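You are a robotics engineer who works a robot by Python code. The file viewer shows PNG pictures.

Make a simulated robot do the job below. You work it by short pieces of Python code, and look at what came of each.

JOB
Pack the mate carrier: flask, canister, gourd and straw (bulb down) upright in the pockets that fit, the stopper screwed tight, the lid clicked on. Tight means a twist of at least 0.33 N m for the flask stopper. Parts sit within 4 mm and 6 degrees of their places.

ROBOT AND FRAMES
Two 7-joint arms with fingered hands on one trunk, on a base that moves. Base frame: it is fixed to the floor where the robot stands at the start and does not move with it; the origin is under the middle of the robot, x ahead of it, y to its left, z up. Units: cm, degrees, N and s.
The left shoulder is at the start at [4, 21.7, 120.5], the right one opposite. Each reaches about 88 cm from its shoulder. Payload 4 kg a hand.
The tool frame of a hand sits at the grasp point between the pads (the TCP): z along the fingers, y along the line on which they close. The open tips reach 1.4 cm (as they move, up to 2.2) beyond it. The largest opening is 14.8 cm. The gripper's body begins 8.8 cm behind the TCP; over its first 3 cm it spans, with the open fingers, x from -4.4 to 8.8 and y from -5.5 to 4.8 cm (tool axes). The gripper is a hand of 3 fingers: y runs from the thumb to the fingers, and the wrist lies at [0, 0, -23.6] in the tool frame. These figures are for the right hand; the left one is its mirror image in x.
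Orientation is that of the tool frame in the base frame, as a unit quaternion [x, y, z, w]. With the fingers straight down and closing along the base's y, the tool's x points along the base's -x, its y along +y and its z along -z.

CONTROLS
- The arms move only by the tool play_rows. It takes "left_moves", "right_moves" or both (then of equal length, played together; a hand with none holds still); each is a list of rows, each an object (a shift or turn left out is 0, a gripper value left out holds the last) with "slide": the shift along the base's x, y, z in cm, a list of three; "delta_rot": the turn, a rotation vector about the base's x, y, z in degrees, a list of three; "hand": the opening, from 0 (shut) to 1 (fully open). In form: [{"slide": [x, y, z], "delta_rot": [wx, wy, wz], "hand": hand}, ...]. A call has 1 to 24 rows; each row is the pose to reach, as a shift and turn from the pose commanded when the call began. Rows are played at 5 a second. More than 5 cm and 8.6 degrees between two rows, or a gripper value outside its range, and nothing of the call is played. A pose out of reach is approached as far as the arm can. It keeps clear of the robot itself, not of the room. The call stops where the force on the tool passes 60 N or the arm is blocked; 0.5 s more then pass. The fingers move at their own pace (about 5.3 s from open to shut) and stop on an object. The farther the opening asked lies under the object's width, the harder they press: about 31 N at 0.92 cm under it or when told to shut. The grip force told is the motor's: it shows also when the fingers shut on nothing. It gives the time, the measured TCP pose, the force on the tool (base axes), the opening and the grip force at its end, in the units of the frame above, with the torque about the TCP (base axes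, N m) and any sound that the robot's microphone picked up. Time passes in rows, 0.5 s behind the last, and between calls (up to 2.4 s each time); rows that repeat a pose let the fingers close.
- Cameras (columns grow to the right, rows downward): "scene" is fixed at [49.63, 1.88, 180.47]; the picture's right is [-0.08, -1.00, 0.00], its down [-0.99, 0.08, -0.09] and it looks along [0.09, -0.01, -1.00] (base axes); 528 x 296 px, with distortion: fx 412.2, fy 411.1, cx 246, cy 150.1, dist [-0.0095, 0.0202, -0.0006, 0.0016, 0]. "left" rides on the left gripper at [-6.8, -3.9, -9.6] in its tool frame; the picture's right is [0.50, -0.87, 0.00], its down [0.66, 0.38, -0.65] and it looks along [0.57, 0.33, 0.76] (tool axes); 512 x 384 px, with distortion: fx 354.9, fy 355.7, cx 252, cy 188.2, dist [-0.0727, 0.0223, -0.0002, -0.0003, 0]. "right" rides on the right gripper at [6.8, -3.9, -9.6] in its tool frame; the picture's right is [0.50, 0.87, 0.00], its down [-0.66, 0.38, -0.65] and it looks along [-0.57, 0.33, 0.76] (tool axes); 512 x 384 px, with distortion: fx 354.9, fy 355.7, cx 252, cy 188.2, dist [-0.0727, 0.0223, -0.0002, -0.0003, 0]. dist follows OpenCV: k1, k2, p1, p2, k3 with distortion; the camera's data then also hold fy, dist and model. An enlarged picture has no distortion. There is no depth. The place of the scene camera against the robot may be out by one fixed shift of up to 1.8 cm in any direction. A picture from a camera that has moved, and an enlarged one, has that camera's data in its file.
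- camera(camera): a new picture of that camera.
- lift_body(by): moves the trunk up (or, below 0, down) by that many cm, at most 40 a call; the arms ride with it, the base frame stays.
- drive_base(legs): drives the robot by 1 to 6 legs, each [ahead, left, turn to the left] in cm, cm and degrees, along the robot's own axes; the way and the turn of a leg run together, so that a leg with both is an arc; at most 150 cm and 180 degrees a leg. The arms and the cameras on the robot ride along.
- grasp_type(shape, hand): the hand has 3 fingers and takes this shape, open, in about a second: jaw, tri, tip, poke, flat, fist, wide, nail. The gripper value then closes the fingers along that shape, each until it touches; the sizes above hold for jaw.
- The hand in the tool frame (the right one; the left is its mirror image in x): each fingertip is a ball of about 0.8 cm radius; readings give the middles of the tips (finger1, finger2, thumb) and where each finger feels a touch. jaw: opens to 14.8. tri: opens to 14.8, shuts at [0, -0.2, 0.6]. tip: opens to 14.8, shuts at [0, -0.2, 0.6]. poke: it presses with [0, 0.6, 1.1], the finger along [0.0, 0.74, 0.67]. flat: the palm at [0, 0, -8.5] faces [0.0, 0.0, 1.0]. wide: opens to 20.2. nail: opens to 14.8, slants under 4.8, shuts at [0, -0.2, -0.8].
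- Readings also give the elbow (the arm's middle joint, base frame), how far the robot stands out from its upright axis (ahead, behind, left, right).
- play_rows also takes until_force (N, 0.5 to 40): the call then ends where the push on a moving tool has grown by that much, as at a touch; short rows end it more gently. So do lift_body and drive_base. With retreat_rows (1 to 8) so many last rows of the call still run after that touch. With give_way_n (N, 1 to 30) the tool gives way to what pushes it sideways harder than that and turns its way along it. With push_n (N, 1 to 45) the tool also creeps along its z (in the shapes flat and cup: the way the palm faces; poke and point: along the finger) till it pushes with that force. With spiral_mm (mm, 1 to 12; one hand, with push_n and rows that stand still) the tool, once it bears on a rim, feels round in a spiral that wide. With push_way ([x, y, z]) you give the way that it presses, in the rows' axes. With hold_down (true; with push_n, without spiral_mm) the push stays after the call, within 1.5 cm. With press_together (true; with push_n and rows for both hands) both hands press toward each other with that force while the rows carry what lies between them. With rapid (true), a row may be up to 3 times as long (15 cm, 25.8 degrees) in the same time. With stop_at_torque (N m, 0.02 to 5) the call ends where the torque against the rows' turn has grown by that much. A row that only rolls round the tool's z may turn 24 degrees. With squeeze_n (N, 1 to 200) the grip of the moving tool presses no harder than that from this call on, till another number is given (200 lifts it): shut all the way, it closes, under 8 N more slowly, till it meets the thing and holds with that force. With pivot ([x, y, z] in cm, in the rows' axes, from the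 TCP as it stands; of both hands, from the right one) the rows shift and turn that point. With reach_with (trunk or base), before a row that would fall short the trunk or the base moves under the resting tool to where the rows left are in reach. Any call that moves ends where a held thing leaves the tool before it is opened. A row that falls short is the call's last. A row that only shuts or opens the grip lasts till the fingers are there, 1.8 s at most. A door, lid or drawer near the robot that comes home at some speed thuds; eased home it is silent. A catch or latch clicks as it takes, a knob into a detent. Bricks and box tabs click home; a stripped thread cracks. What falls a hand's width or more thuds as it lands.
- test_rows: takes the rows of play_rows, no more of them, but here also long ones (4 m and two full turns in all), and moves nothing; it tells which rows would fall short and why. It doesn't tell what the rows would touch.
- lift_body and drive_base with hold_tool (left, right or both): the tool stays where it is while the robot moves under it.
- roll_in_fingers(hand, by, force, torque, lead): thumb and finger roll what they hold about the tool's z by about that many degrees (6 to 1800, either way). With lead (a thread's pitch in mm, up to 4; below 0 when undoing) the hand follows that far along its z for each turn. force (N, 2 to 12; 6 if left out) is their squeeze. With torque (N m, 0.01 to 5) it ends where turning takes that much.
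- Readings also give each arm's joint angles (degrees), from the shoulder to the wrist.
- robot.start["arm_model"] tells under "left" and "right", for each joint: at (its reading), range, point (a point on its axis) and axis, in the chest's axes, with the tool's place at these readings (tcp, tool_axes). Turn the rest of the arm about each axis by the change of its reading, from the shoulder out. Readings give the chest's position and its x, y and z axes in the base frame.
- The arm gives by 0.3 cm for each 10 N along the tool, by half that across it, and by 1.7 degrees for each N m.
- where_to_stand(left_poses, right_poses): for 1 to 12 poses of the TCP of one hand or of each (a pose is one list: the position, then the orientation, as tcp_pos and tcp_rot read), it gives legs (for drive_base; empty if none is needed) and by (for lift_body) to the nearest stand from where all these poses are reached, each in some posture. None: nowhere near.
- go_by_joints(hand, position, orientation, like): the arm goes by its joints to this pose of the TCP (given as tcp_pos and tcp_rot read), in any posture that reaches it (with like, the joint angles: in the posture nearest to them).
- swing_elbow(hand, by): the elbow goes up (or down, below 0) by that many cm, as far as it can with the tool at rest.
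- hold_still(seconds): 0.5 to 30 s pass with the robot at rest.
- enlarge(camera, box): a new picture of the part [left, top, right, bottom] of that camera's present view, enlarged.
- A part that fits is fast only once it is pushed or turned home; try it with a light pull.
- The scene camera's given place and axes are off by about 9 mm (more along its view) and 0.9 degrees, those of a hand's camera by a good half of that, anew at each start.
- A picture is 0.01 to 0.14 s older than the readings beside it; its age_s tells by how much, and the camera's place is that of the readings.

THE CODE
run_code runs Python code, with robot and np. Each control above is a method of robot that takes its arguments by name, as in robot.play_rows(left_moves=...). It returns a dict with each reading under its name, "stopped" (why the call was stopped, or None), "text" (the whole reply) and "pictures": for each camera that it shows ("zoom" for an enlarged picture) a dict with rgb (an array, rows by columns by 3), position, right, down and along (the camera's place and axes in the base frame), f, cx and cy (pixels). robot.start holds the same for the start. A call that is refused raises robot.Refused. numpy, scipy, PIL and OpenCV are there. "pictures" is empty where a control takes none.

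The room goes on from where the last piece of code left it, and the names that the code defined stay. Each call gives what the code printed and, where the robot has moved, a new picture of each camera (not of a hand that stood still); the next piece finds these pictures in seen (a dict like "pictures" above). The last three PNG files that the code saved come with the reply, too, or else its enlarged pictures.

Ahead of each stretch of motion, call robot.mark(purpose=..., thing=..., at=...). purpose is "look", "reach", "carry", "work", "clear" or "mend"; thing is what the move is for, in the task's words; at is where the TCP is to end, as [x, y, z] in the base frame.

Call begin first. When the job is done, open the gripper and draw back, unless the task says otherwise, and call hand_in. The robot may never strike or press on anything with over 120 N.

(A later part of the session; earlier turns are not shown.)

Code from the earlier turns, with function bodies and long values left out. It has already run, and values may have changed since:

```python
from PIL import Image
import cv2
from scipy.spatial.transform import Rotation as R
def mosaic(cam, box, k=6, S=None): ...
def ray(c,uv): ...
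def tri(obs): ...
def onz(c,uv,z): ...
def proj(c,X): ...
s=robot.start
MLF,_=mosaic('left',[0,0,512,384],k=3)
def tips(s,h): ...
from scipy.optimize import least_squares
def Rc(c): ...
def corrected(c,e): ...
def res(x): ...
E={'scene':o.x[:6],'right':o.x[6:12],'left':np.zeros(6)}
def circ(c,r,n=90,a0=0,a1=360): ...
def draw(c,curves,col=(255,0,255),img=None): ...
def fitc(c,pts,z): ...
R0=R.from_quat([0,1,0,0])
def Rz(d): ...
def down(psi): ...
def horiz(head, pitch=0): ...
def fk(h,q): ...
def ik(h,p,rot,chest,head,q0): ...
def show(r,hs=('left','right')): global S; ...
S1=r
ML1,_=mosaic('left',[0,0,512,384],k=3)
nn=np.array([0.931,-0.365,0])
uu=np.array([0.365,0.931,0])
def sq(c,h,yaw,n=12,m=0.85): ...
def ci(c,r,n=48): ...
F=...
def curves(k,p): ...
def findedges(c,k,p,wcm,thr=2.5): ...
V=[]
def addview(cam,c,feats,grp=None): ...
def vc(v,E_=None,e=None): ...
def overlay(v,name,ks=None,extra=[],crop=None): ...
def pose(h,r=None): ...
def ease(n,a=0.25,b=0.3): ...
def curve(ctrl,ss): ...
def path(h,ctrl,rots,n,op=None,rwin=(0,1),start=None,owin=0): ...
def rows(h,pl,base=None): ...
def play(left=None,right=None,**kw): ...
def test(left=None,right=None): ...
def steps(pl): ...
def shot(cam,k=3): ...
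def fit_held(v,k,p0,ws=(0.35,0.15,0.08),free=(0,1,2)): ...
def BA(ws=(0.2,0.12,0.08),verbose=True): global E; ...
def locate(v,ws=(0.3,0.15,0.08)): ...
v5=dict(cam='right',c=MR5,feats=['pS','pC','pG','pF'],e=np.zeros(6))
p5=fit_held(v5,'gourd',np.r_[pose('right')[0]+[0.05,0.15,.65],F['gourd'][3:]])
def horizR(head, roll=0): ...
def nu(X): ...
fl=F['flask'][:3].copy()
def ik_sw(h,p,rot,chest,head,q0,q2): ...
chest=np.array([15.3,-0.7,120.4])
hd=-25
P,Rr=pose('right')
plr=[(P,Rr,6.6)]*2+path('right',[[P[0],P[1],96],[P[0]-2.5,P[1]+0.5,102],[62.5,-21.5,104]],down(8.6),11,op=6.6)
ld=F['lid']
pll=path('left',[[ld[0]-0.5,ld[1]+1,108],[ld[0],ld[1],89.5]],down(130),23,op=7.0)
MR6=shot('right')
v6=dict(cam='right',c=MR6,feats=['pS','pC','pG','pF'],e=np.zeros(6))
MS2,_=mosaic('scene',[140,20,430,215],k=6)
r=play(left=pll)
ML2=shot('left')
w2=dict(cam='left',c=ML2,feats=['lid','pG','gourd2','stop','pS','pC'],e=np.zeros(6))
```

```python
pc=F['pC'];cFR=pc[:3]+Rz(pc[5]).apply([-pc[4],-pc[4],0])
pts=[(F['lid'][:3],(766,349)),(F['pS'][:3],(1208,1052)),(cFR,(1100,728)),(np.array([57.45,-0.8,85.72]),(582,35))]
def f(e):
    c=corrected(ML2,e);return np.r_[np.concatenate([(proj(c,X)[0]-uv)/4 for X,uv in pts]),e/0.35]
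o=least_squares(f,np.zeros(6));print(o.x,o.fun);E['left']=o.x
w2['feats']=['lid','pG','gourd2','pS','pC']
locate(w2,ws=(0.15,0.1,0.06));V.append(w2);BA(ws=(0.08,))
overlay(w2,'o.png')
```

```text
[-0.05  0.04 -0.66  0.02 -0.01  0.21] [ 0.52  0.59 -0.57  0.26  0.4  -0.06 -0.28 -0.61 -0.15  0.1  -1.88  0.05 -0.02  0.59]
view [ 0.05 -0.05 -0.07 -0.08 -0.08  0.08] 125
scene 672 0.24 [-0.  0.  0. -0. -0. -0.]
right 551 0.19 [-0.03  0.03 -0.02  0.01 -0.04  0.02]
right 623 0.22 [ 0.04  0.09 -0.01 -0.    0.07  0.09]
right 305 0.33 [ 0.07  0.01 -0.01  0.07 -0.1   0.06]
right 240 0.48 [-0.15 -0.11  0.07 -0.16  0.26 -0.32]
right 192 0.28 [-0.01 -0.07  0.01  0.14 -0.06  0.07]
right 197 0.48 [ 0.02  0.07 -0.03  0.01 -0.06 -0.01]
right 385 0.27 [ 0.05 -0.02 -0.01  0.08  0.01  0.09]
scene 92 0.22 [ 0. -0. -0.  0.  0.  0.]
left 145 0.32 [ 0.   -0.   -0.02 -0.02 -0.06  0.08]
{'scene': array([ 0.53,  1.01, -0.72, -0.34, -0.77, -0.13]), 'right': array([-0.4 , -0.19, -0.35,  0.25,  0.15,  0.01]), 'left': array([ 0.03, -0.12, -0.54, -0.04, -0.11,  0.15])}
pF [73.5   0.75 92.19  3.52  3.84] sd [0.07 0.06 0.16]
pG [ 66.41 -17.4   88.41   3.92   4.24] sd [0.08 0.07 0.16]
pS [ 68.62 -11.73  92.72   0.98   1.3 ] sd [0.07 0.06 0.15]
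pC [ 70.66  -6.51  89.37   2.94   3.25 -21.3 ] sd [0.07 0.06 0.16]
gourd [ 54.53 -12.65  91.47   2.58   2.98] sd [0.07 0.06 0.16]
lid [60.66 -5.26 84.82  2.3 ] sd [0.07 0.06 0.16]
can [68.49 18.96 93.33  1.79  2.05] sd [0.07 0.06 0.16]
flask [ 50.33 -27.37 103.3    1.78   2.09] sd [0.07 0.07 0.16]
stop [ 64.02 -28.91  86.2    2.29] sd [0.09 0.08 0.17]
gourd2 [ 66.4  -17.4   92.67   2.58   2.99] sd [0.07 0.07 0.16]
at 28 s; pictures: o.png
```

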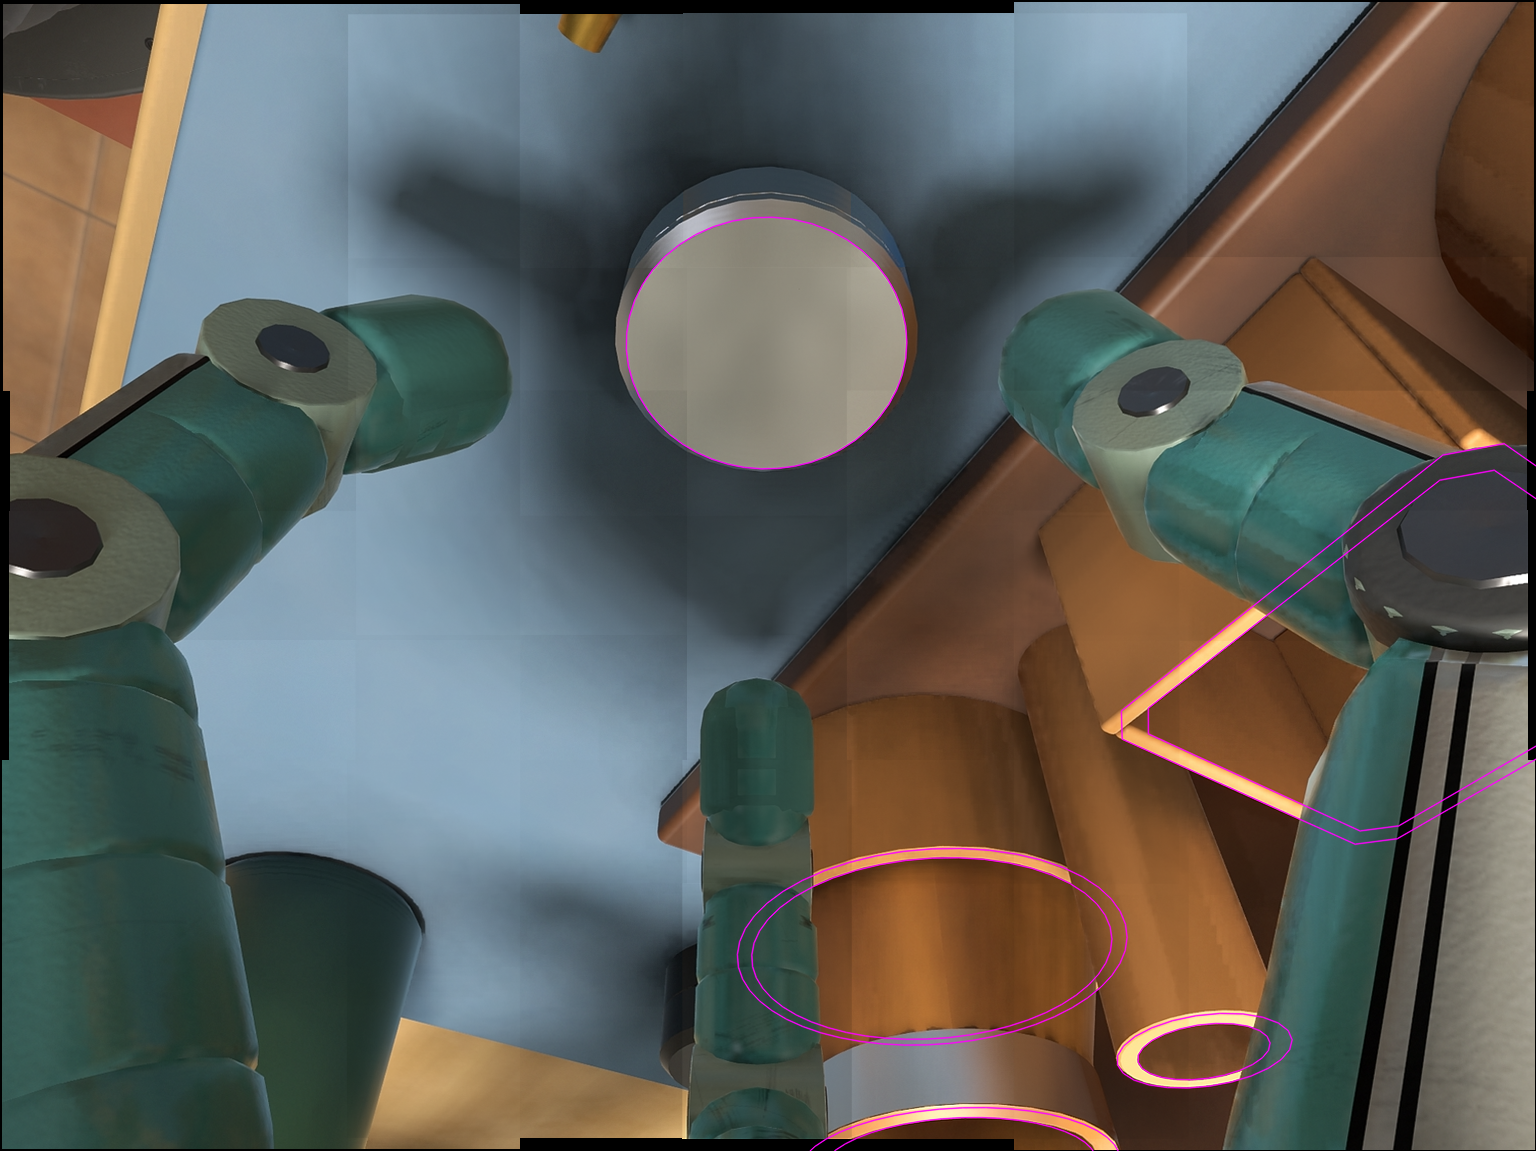

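```python
def toolcam(h,m):
    sg=1 if h=='right' else -1
    c=dict(m);c['position']=np.array([6.78*sg,-3.9,-9.65]);al=np.array([-0.566*sg,0.327,0.7568]);ri=np.array([0.5,0.866*sg,0]);c['along']=al;c['right']=ri;c['down']=np.cross(al,ri)
    return corrected(c,E[h])
def ball(c,X,r):
    d=X-c['position'];d/=np.linalg.norm(d);a=np.cross(d,[0.3,0.5,0.8]);a/=np.linalg.norm(a);b=np.cross(d,a);t=np.linspace(0,2*np.pi,40)
    return X+r*(np.outer(np.cos(t),a)+np.outer(np.sin(t),b))
c=toolcam('left',ML2)
im=draw(c,[ball(c,np.array(t),0.8) for t in ML2['S']['left_fingertips']])
c2=toolcam('right',MR6)
im2=draw(c2,[ball(c2,np.array(t),0.8) for t in MR6['S']['right_fingertips']])
Image.fromarray(np.r_[im[250:900],im2[250:900]]).save('o.png')
def onplane(c,uv,nrm,d):
    p,v=ray(c,uv);return p+v*(d-p@nrm)/(v@nrm)
rad=np.array([-0.866,0.5,0]);tan=np.array([-0.5,-0.866,0])
for uv,off in(((293,347),0.95),((45,536),1.05),((510,375),0),((480,315),0.3),((420,296),0.6),((470,440),0)):
    X=onplane(c,uv,tan,off);print(uv,X@rad,X[2])
for m in (MLF,ML1,ML2):
    P,Rr=pose('left',m.get('S',S1 if m is ML1 else s));print(Rr.inv().apply(m['position']-P))
```

```text
(293, 347) 5.550102866234145 -1.4538361046556805
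(45, 536) 6.112738717664953 -4.70324190505766
(510, 375) 3.5410100445736457 1.154952307385555
(480, 315) 4.1486092491486986 1.6559876633723078
(420, 296) 4.833142769151869 0.9506808919782248
(470, 440) 3.7133962648618297 -0.42022983422539006
[-6.81 -3.88 -9.67]
[-6.88 -3.88 -9.65]
[-6.81 -4.05 -9.67]
at 28 s; pictures: o.png
```

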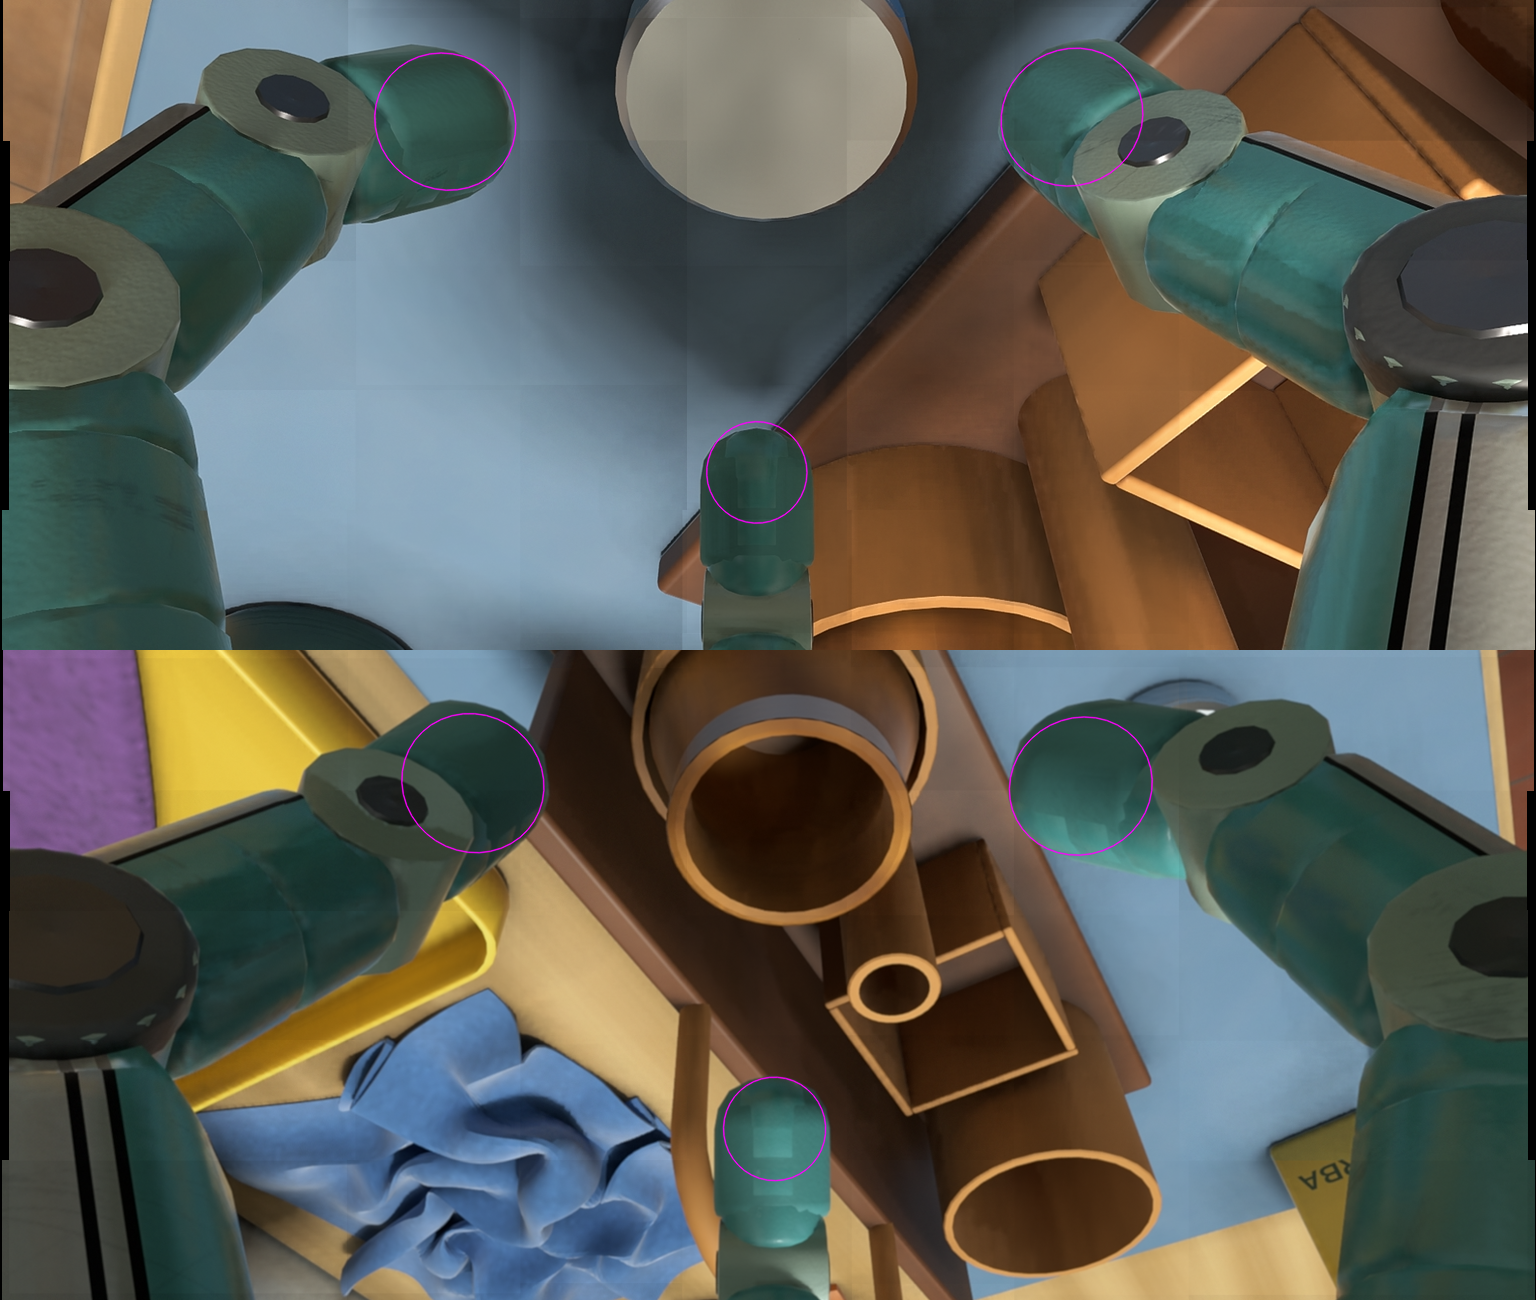

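```python
ZM=83.2
def vpose(v):
    # hand pose from a located view
    h=v['cam'];c=vc(v);t=toolcam(h,v['c']);Rr=Rc(c)@Rc(t).T
    return c['position']-Rr@t['position'],R.from_matrix(Rr)
def yaw(r_): return (r_*R0.inv()).as_euler('zyx',degrees=True)
b=vpose(w2);print(b[0],yaw(b[1]))
ld=F['lid'];T=np.array([ld[0]-0.05,ld[1],84.8])
pl=path('left',[[T[0],T[1],88],T],down(130),7,op=6.0)
pl+=[(T,down(130),0)]*3
r=play(left=pl,squeeze_n=25)
ML3=shot('left');w3=dict(cam='left',c=ML3,feats=['pG','pC'],e=np.zeros(6));locate(w3,ws=(0.2,0.1,0.06))
l3=fit_held(w3,'lid',F['lid'],ws=(0.15,0.08,0.05))
b=vpose(w3);print(b[0],yaw(b[1]),b[1].inv().apply(l3[:3]-b[0]))
overlay(w3,'o.png',extra=[circ(l3[:3],l3[3]),circ(l3[:3]-[0,0,1.6],2.48)])
```

```text
[60.52 -5.27 89.71] [129.63   0.35   0.09]
t 31.4 stopped: None
left pos [60.54, -5.24, 84.78] zyx [129.69  -0.05   0.1 ] F [-0.8, -0.2, 0.0] T [-0.02, 0.01, 0.0] open 4.47 grip 25.3
   tips [[-2.43, 1.44, 0.5], [2.64, 1.46, 0.42], [0.04, -2.88, 0.42]] q [72.8, 7.2, -85.4, 80.3, -142.5, 108.7, 80.9] elbow [50.53, 20.98, 109.83]
  | left_mean force: [0.16, -0.17, -0.04]
  | left_touch: [[-2.0, 1.26, 0.45], [2.12, 1.17, 0.57], [0.03, -2.33, 0.5]]
  | right_mean force: [-0.07, 0.29, -0.16]
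  | left joints allow a turn about the tool's z of: [270.0, -100.0]
  | robot x, y, heading: [10.16, 0.19, -3.2]
  | chest position: [10.62, 0.02, 120.28]
  | stops so far: 1
Traceback (most recent call last):
  File "code23", line 13, in <module>
    ML3=shot('left');w3=dict(cam='left',c=ML3,feats=['pG','pC'],e=np.zeros(6));locate(w3,ws=(0.2,0.1,0.06))
                                                                               ~~~~~~^^^^^^^^^^^^^^^^^^^^^^
  File "code15", line 46, in locate
    v['e']=least_squares(f,v['e']).x
           ~~~~~~~~~~~~~^^^^^^^^^^
  File "code15", line 44, in f
    c=vc(v,None,e);d=np.concatenate([((proj(c,cu[k][j][0][idx])-q)*n).sum(1) for k,j,idx,q,n in ob])/c['f']/0.001
                     ~~~~~~~~~~~~~~^^^^^^^^^^^^^^^^^^^^^^^^^^^^^^^^^^^^^^^^^^^^^^^^^^^^^^^^^^^^^^^^^
ValueError: need at least one array to concatenate
at 31 s; pictures: scene, left, 285_zoom.png, 286_zoom.png, 287_zoom.png
```

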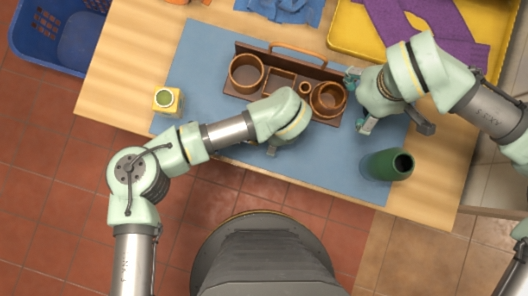

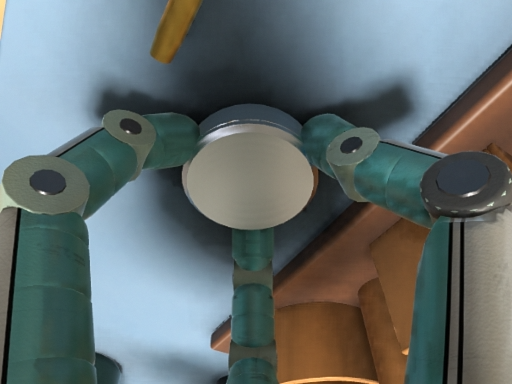

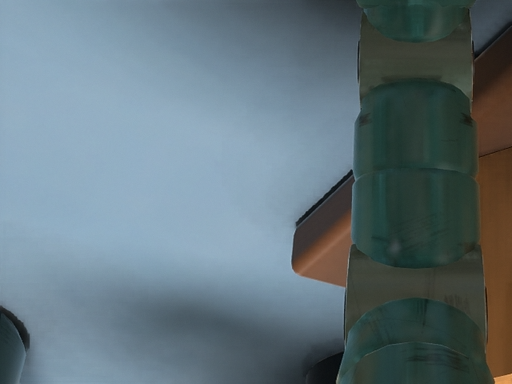

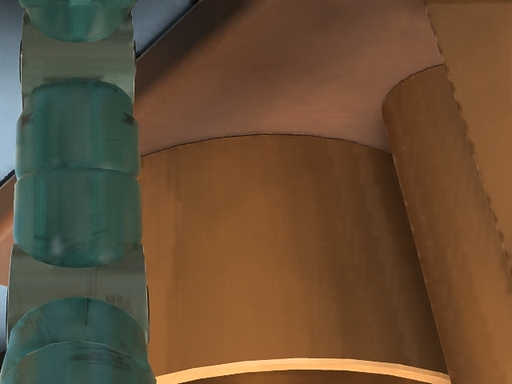

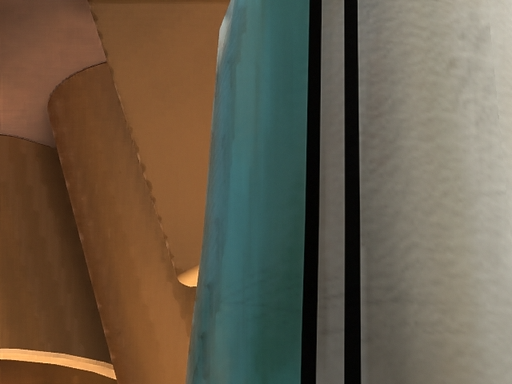

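```python
def handcam(h,m):
    # camera in a z-up hand frame (tool frame turned by R0)
    c=toolcam(h,m)
    for k in('position','right','down','along'): c[k]=R0.apply(c[k])
    return c
def fit_disc(c,k,p0,ws=(0.25,0.12,0.06),tilt=True,pol=None):
    p=np.array(p0,float);tl_=np.zeros(2);c.setdefault('_g',{})
    for w in ws:
        ob=findedges(c,k,p,w,thr=1.0)
        def f(x):
            q=p.copy();q[:3]=x[:3];cu=curves(k,q);Rt=R.from_rotvec(np.radians([x[3],x[4],0]))
            return np.r_[np.concatenate([((proj(c,Rt.apply(cu[j][0][idx]-q[:3])+q[:3])-Q)*n).sum(1) for _,j,idx,Q,n in ob]),x[3:]*(0.3 if tilt else 100)]
        o=least_squares(f,np.r_[p[:3],tl_],loss='soft_l1',f_scale=0.5);p[:3]=o.x[:3];tl_=o.x[3:]
    print(k,p,'tilt',tl_,'n',len(o.fun),'med',np.median(np.abs(o.fun)).round(2))
    return p
c=handcam('left',ML3)
l3=fit_disc(c,'lid',[0,0,0.15,2.3],tilt=False);fit_disc(c,'lid',l3,ws=(0.08,0.06))
Image.fromarray(draw(c,[circ(l3[:3],2.3),circ(l3[:3]-[0,0,1.6],2.48),circ(l3[:3]-[0,0,.15],2.48)])[200:800,350:1200]).save('o.png')
```

```text
lid [ 0.5  -0.2   0.77  2.3 ] tilt [0. 0.] n 44 med 0.43
lid [ 0.49 -0.2   0.76  2.3 ] tilt [-0.01  0.31] n 45 med 0.36
at 31 s; pictures: o.png
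```

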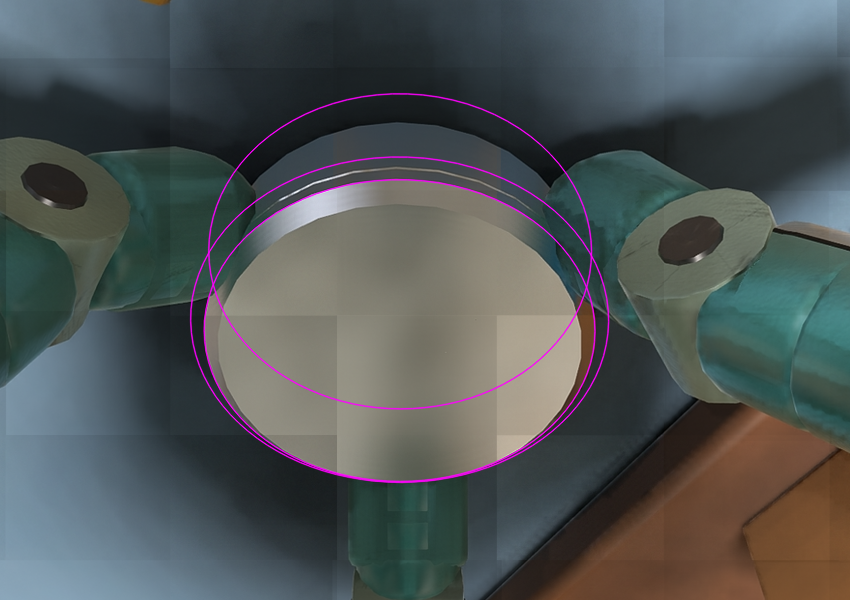

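```python
def fit_pts(c,pts,p0,rad,free=(0,1,2)):
    p=np.array(p0,float);free=list(free)
    def f(x):
        q=p.copy();q[free]=x
        return [np.linalg.norm(onz(c,uv,q[2])[:2]-q[:2])-rad for uv in pts]
    o=least_squares(f,p[free]);p[free]=o.x;print(p,o.fun);return p
l3=fit_pts(c,[(569,545),(931,545),(750,405),(750,682)],[0,0,0.1],2.3)
cn=F['can'];P,Rr=pose('left')
robot.mark(purpose='carry',thing='lid',at=[68.5,19.0,93.6])
off=Rz(139).apply(l3);T=np.array([cn[0]-off[0],cn[1]-off[1],95.7])
pl=path('left',[[P[0],P[1],91],[63.5,9,99],[T[0],T[1],99],T],down(139),17);pl+=[pl[-1]]
print(np.array([p[0] for p in pl]))
if abs(l3[:2]).max()<0.25:
    r=play(left=pl)
    ML4=shot('left');w4=dict(cam='left',c=ML4,feats=['pF','pG','pS','pC','gourd2'],e=np.zeros(6))
    overlay(w4,'o.png',ks=w4['feats']+['can'])
```

```text
[-0.11  0.15  0.14] [-0. -0.  0.  0.]
[[60.54 -5.22 85.39]
 [60.57 -5.08 86.6 ]
 [60.68 -4.59 88.35]
 [60.91 -3.46 90.45]
 [61.26 -1.78 92.37]
 [61.67  0.2  93.96]
 [62.12  2.36 95.27]
 [62.64  4.6  96.42]
 [63.26  6.89 97.42]
 [64.    9.22 98.23]
 [64.88 11.57 98.78]
 [65.92 13.91 99.  ]
 [67.02 16.13 98.83]
 [67.86 17.84 98.2 ]
 [68.34 18.81 97.16]
 [68.49 19.11 96.21]
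 [68.5  19.14 95.7 ]
 [68.5  19.14 95.7 ]]
t 35.6 stopped: None
left pos [68.57, 19.08, 95.81] zyx [139.14  -0.36  -0.01] F [1.1, 0.5, -0.2] T [0.0, 0.01, 0.0] open 4.48 grip 24.8
   tips [[-2.65, 1.49, 0.49], [2.59, 1.56, 0.52], [0.04, -2.88, 0.42]] q [86.1, 35.8, -84.4, 82.7, -131.2, 113.1, 62.1] elbow [47.79, 38.75, 118.75]
  | left_touch: [[-2.09, 1.32, 0.41], [2.2, 1.19, 0.52], [0.06, -2.49, 0.42]]
  | left joints allow a turn about the tool's z of: [240.0, -130.0]
  | robot x, y, heading: [10.16, 0.19, -3.2]
  | chest position: [10.69, 0.1, 120.33]
  | stops so far: 1
at 36 s; pictures: scene, left, o.png
```

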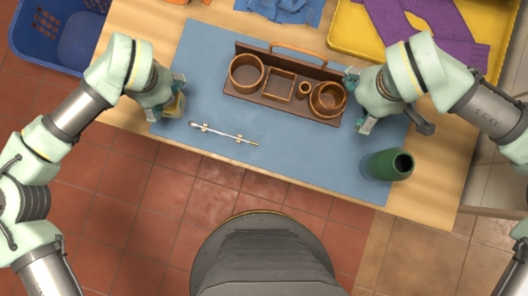

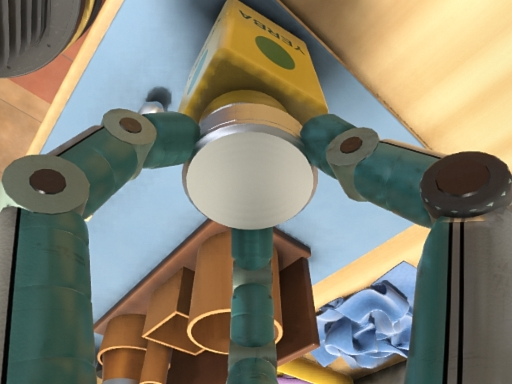

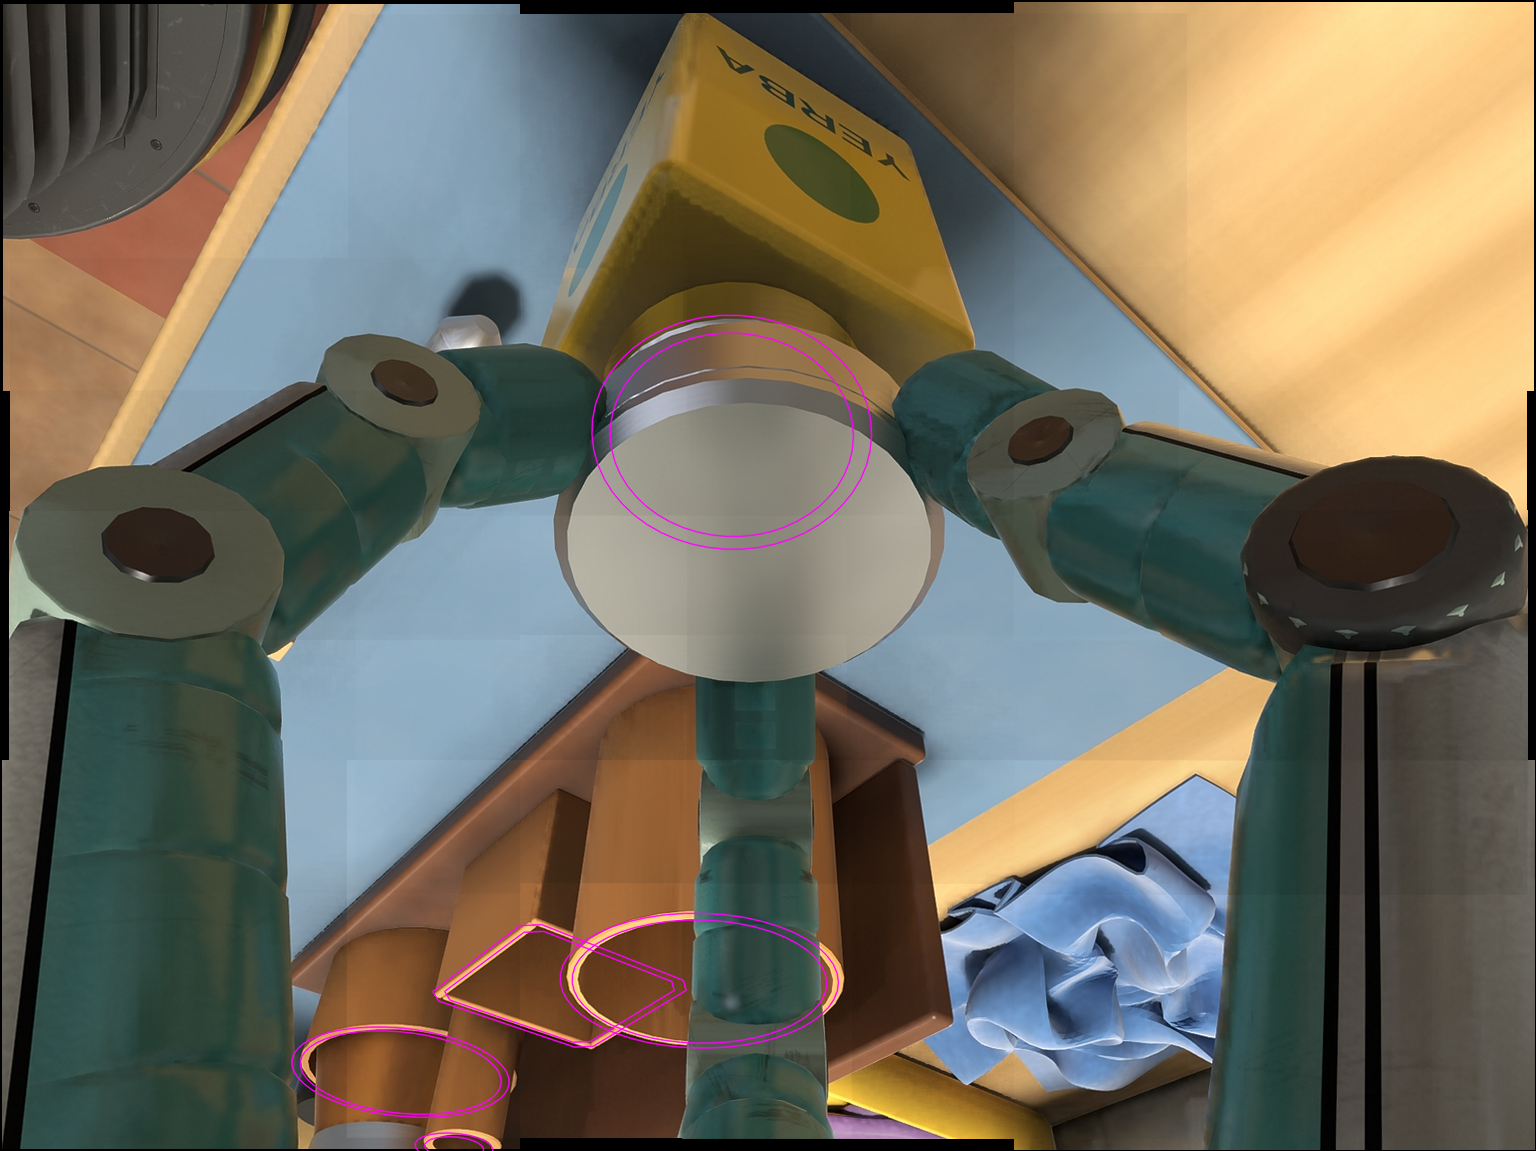

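```python
locate(w4,ws=(0.3,0.15,0.08))
def box(c,h,yaw_,z0,z1):
    C=[np.r_[c[:2],0]+Rz(yaw_).apply([a*h,b*h,0]) for a,b in((1,1),(1,-1),(-1,-1),(-1,1),(1,1))]
    C=np.array(C);return [C+[0,0,z0],C+[0,0,z1]]+[np.array([q+[0,0,z0],q+[0,0,z1]]) for q in C[:4]]
b=vpose(w4);print(b[0],yaw(b[1]))
lw=b[0]+(b[1]*R0.inv()).apply(l3);print('lid',lw,'can',F['can'])
cn=F['can']
ex=box(cn,2.8,-11.3,ZM,ZM+9)+[circ([cn[0],cn[1],ZM+9],2.05)]
c=vc(w4);im=draw(c,ex);im=draw(c,[circ([lw[0],lw[1],ZM+9],2.05)],(0,255,0),im)
Image.fromarray(cv2.resize(im[0:450,480:1050],None,fx=2,fy=2,interpolation=cv2.INTER_CUBIC)).save('o.png')
c=vc(V[0]);im=draw(c,ex)
a=cv2.resize(im[370:610,50:290],None,fx=3,fy=3,interpolation=cv2.INTER_CUBIC)
c=vc(V[2]);im=draw(c,ex)
Image.fromarray(np.concatenate([a,cv2.resize(im[580:820,1000:1240],None,fx=3,fy=3,interpolation=cv2.INTER_CUBIC)],1)).save('o2.png')
```

```text
view [ 0.02 -0.02 -0.03 -0.09 -0.32  0.13] 163
[68.71 19.21 95.83] [138.89  -0.09  -0.14]
lid [68.7  19.03 95.97] can [68.49 18.96 93.33  1.79  2.05]
at 36 s; pictures: o.png, o2.png
```

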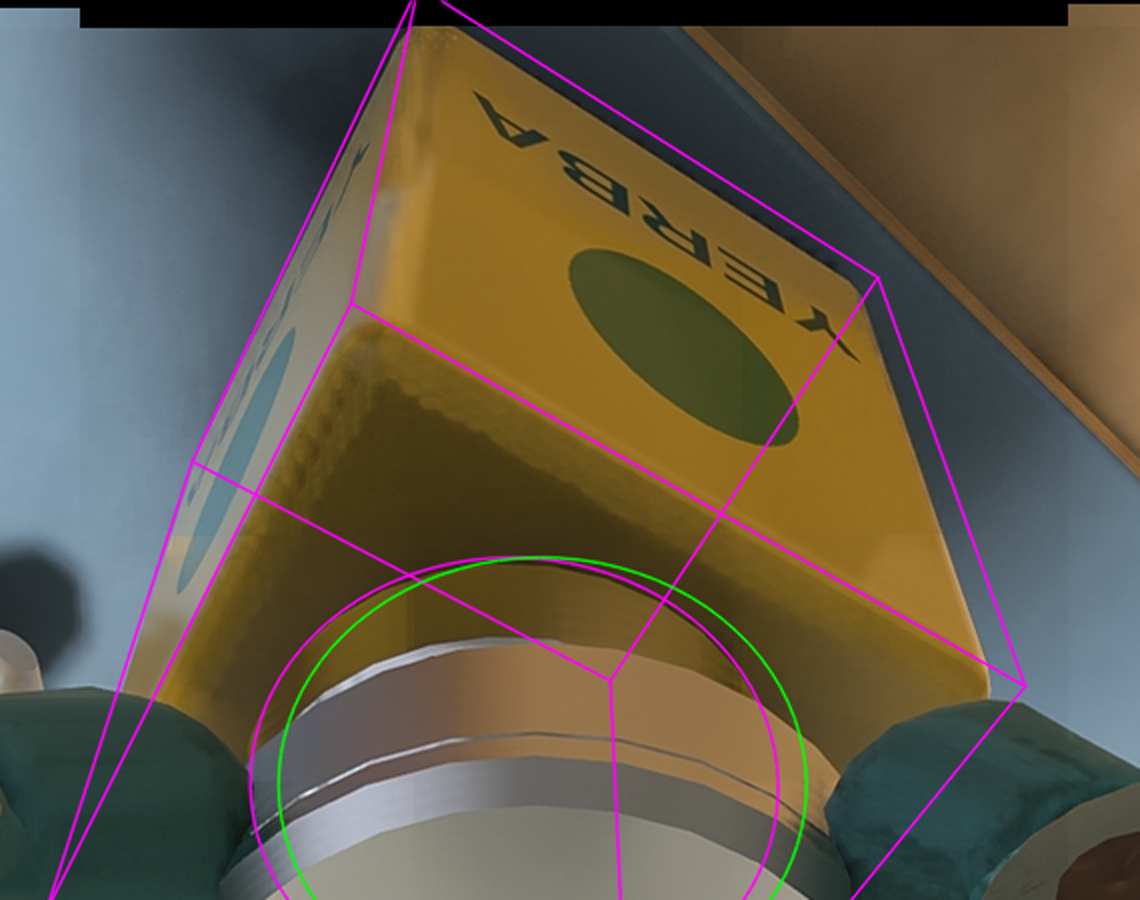

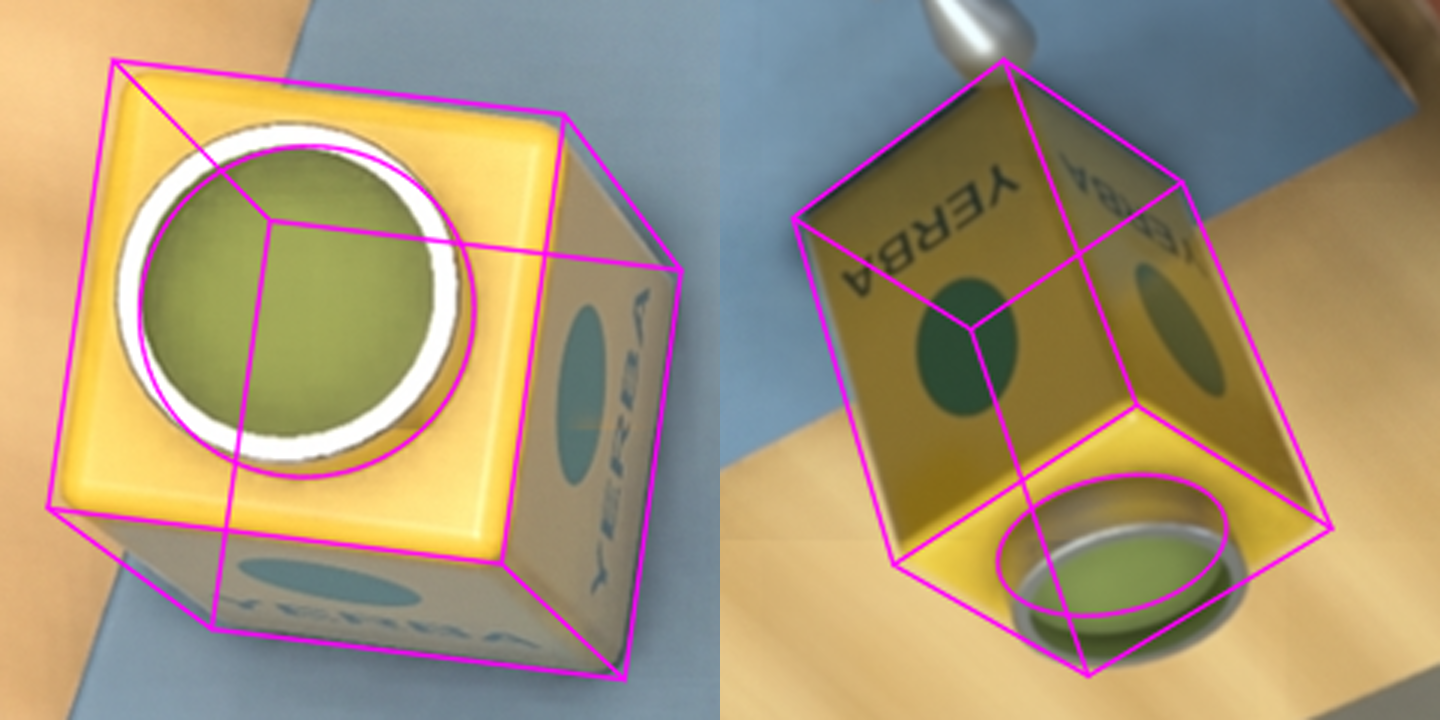

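```python
V.append(w4)
P,Rr=pose('left')
d=np.array([-0.18,-0.08,0])
pl=[(P+d*min(1,(i+1)/2)+[0,0,-z],Rr,None) for i,z in enumerate([0.25,0.5,0.8,1.1,1.35,1.6,1.8,2.0,2.2,2.4,2.6])]
r=play(left=pl,until_force=5)
def lookL(feats=('pF','pG','pS','pC'),ws=(0.3,0.15,0.08),h='left'):
    m=shot(h);w=dict(cam=h,c=m,feats=list(feats),e=np.zeros(6))
    try: locate(w,ws=ws)
    except Exception as e: print('no locate',e)
    b=vpose(w);print('hand',b[0],yaw(b[1]));return w
w5=lookL()
overlay(w5,'o.png',extra=ex)
```

```text
t 38.4 stopped: stopped in row 11 (left hand): the force on the tool changed by as much as was asked; the commanded pose now lies on the row's line, as far along as the tool got
left pos [68.35, 19.02, 93.77] zyx [139.25  -0.24  -0.33] F [-0.4, -0.2, 1.7] T [0.01, 0.03, 0.01] open 4.47 grip 25.3
   tips [[-2.51, 1.51, 0.51], [2.59, 1.56, 0.52], [0.04, -2.88, 0.42]] q [83.7, 35.9, -84.2, 82.9, -131.3, 110.7, 63.4] elbow [47.37, 38.65, 117.3]
  | left_touch: [[-2.16, 1.37, 0.56], [2.21, 1.24, 0.5], [-0.07, -2.34, 0.59]]
  | left joints allow a turn about the tool's z of: [240.0, -130.0]
  | robot x, y, heading: [10.16, 0.19, -3.2]
  | chest position: [10.67, 0.09, 120.32]
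  | stops so far: 1
  | stopped in row 11 (left hand): the force on the tool changed by as much as was asked; the commanded pose now lies on the row's line, as far along as the tool got
view [ 0.02  0.01  0.01 -0.03 -0.32  0.  ] 161
hand [68.49 19.05 93.76] [138.94   0.03  -0.56]
at 38 s; pictures: scene, left, o.png
```

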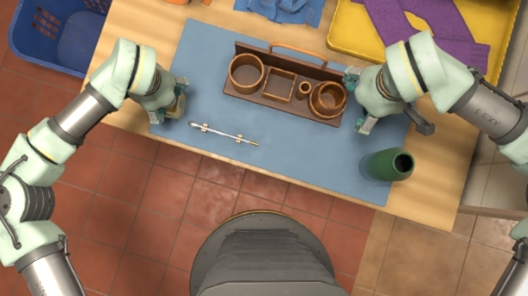

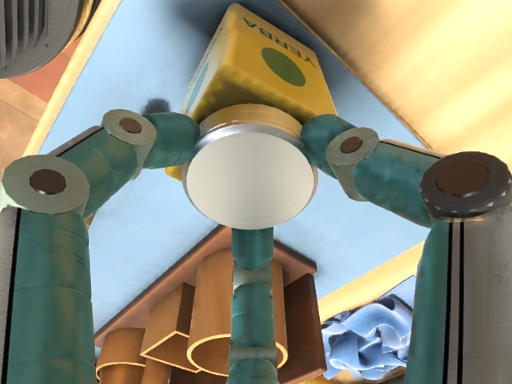

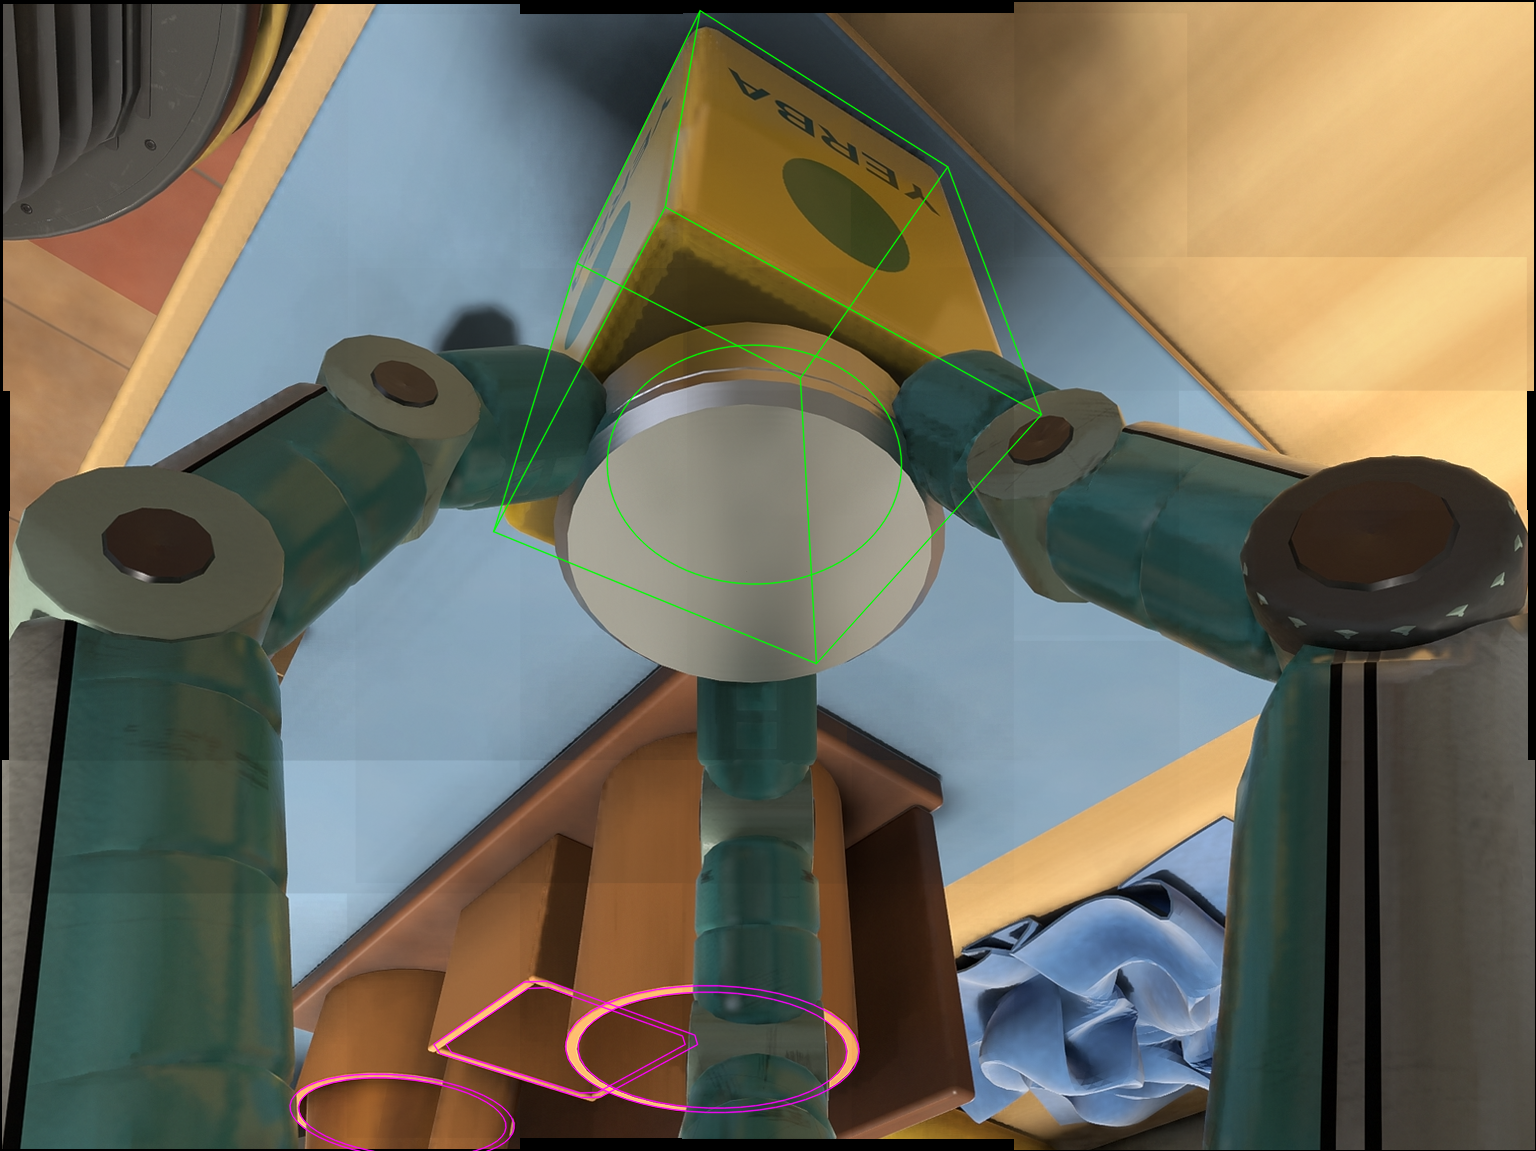

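```python
V.append(w5)
robot.mark(purpose='work',thing='lid',at=[68.4,19.0,93.5])
r=show(robot.play_rows(left_moves=[{}]*8,push_n=22),['left'])
w6=lookL()
overlay(w6,'o.png',extra=ex)
```

```text
t 40.2 stopped: None
left pos [68.39, 18.85, 93.49] zyx [139.25  -0.5   -0.31] F [-0.8, 2.9, 21.8] T [0.12, 0.17, 0.01] open 4.48 grip 25.0
   tips [[-2.51, 1.51, 0.51], [2.59, 1.56, 0.52], [0.04, -2.88, 0.42]] q [83.3, 35.6, -84.2, 82.3, -131.4, 110.2, 63.4] elbow [47.55, 38.71, 117.17]
  | left_mean force: [-0.65, 1.96, 17.21]
  | left_touch: [[-2.17, 1.37, 0.67], [2.15, 1.17, 0.59], [0.0, -2.45, 0.63]]
  | right_mean force: [-0.17, -0.03, -0.04]
  | left joints allow a turn about the tool's z of: [240.0, -120.0]
  | robot x, y, heading: [10.16, 0.19, -3.2]
  | chest position: [10.38, 0.04, 120.37]
  | heard: snap
  | stops so far: 1
view [ 0.04 -0.05 -0.02 -0.04 -0.43  0.07] 158
hand [68.48 18.99 93.61] [138.96  -0.23  -0.54]
at 40 s; pictures: scene, o.png
```

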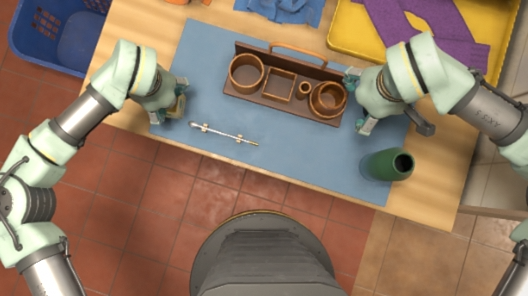

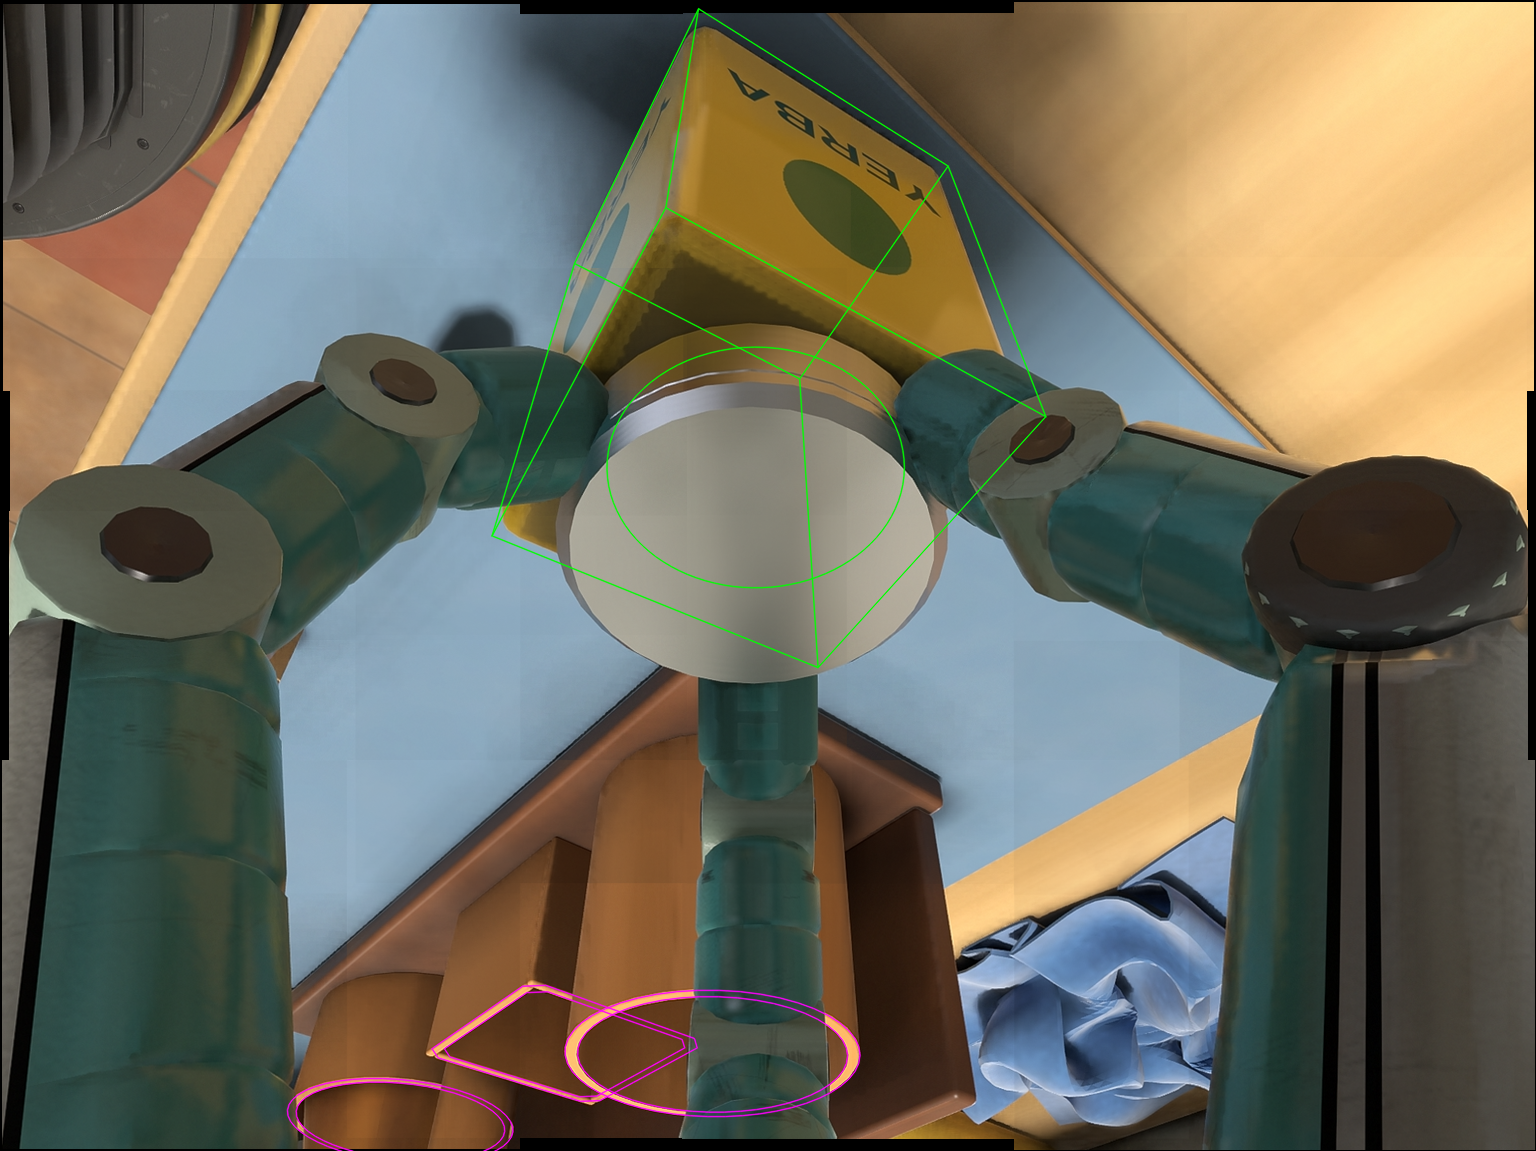

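```python
robot.mark(purpose='carry',thing='canister',at=[70.7,-6.5,94.8])
r=show(robot.play_rows(left_moves=[{'slide':[0,0,z]} for z in(0.3,0.7,1.2,1.7)]),['left'])
w7=lookL()
overlay(w7,'o.png',extra=ex)
```

```text
t 41.6 stopped: None
left pos [68.41, 19.11, 94.06] zyx [139.14  -0.2   -0.44] F [1.6, 0.2, -1.4] T [-0.01, 0.04, 0.0] open 4.45 grip 24.9
   tips [[-2.51, 1.51, 0.51], [2.64, 1.52, 0.49], [0.04, -2.88, 0.42]] q [84.1, 36.0, -84.3, 83.1, -131.1, 110.9, 63.4] elbow [47.9, 38.63, 117.61]
  | left_touch: [[-2.15, 1.31, 0.58], [2.2, 1.2, 0.48], [-0.07, -2.49, 0.52]]
  | left joints allow a turn about the tool's z of: [240.0, -130.0]
  | robot x, y, heading: [10.17, 0.18, -3.2]
  | chest position: [10.77, 0.18, 120.24]
  | stops so far: 1
view [ 0.01  0.02 -0.03 -0.21 -0.33  0.06] 162
hand [68.5  19.05 94.01] [138.9   -0.02  -0.64]
at 42 s; pictures: scene, left, o.png
```

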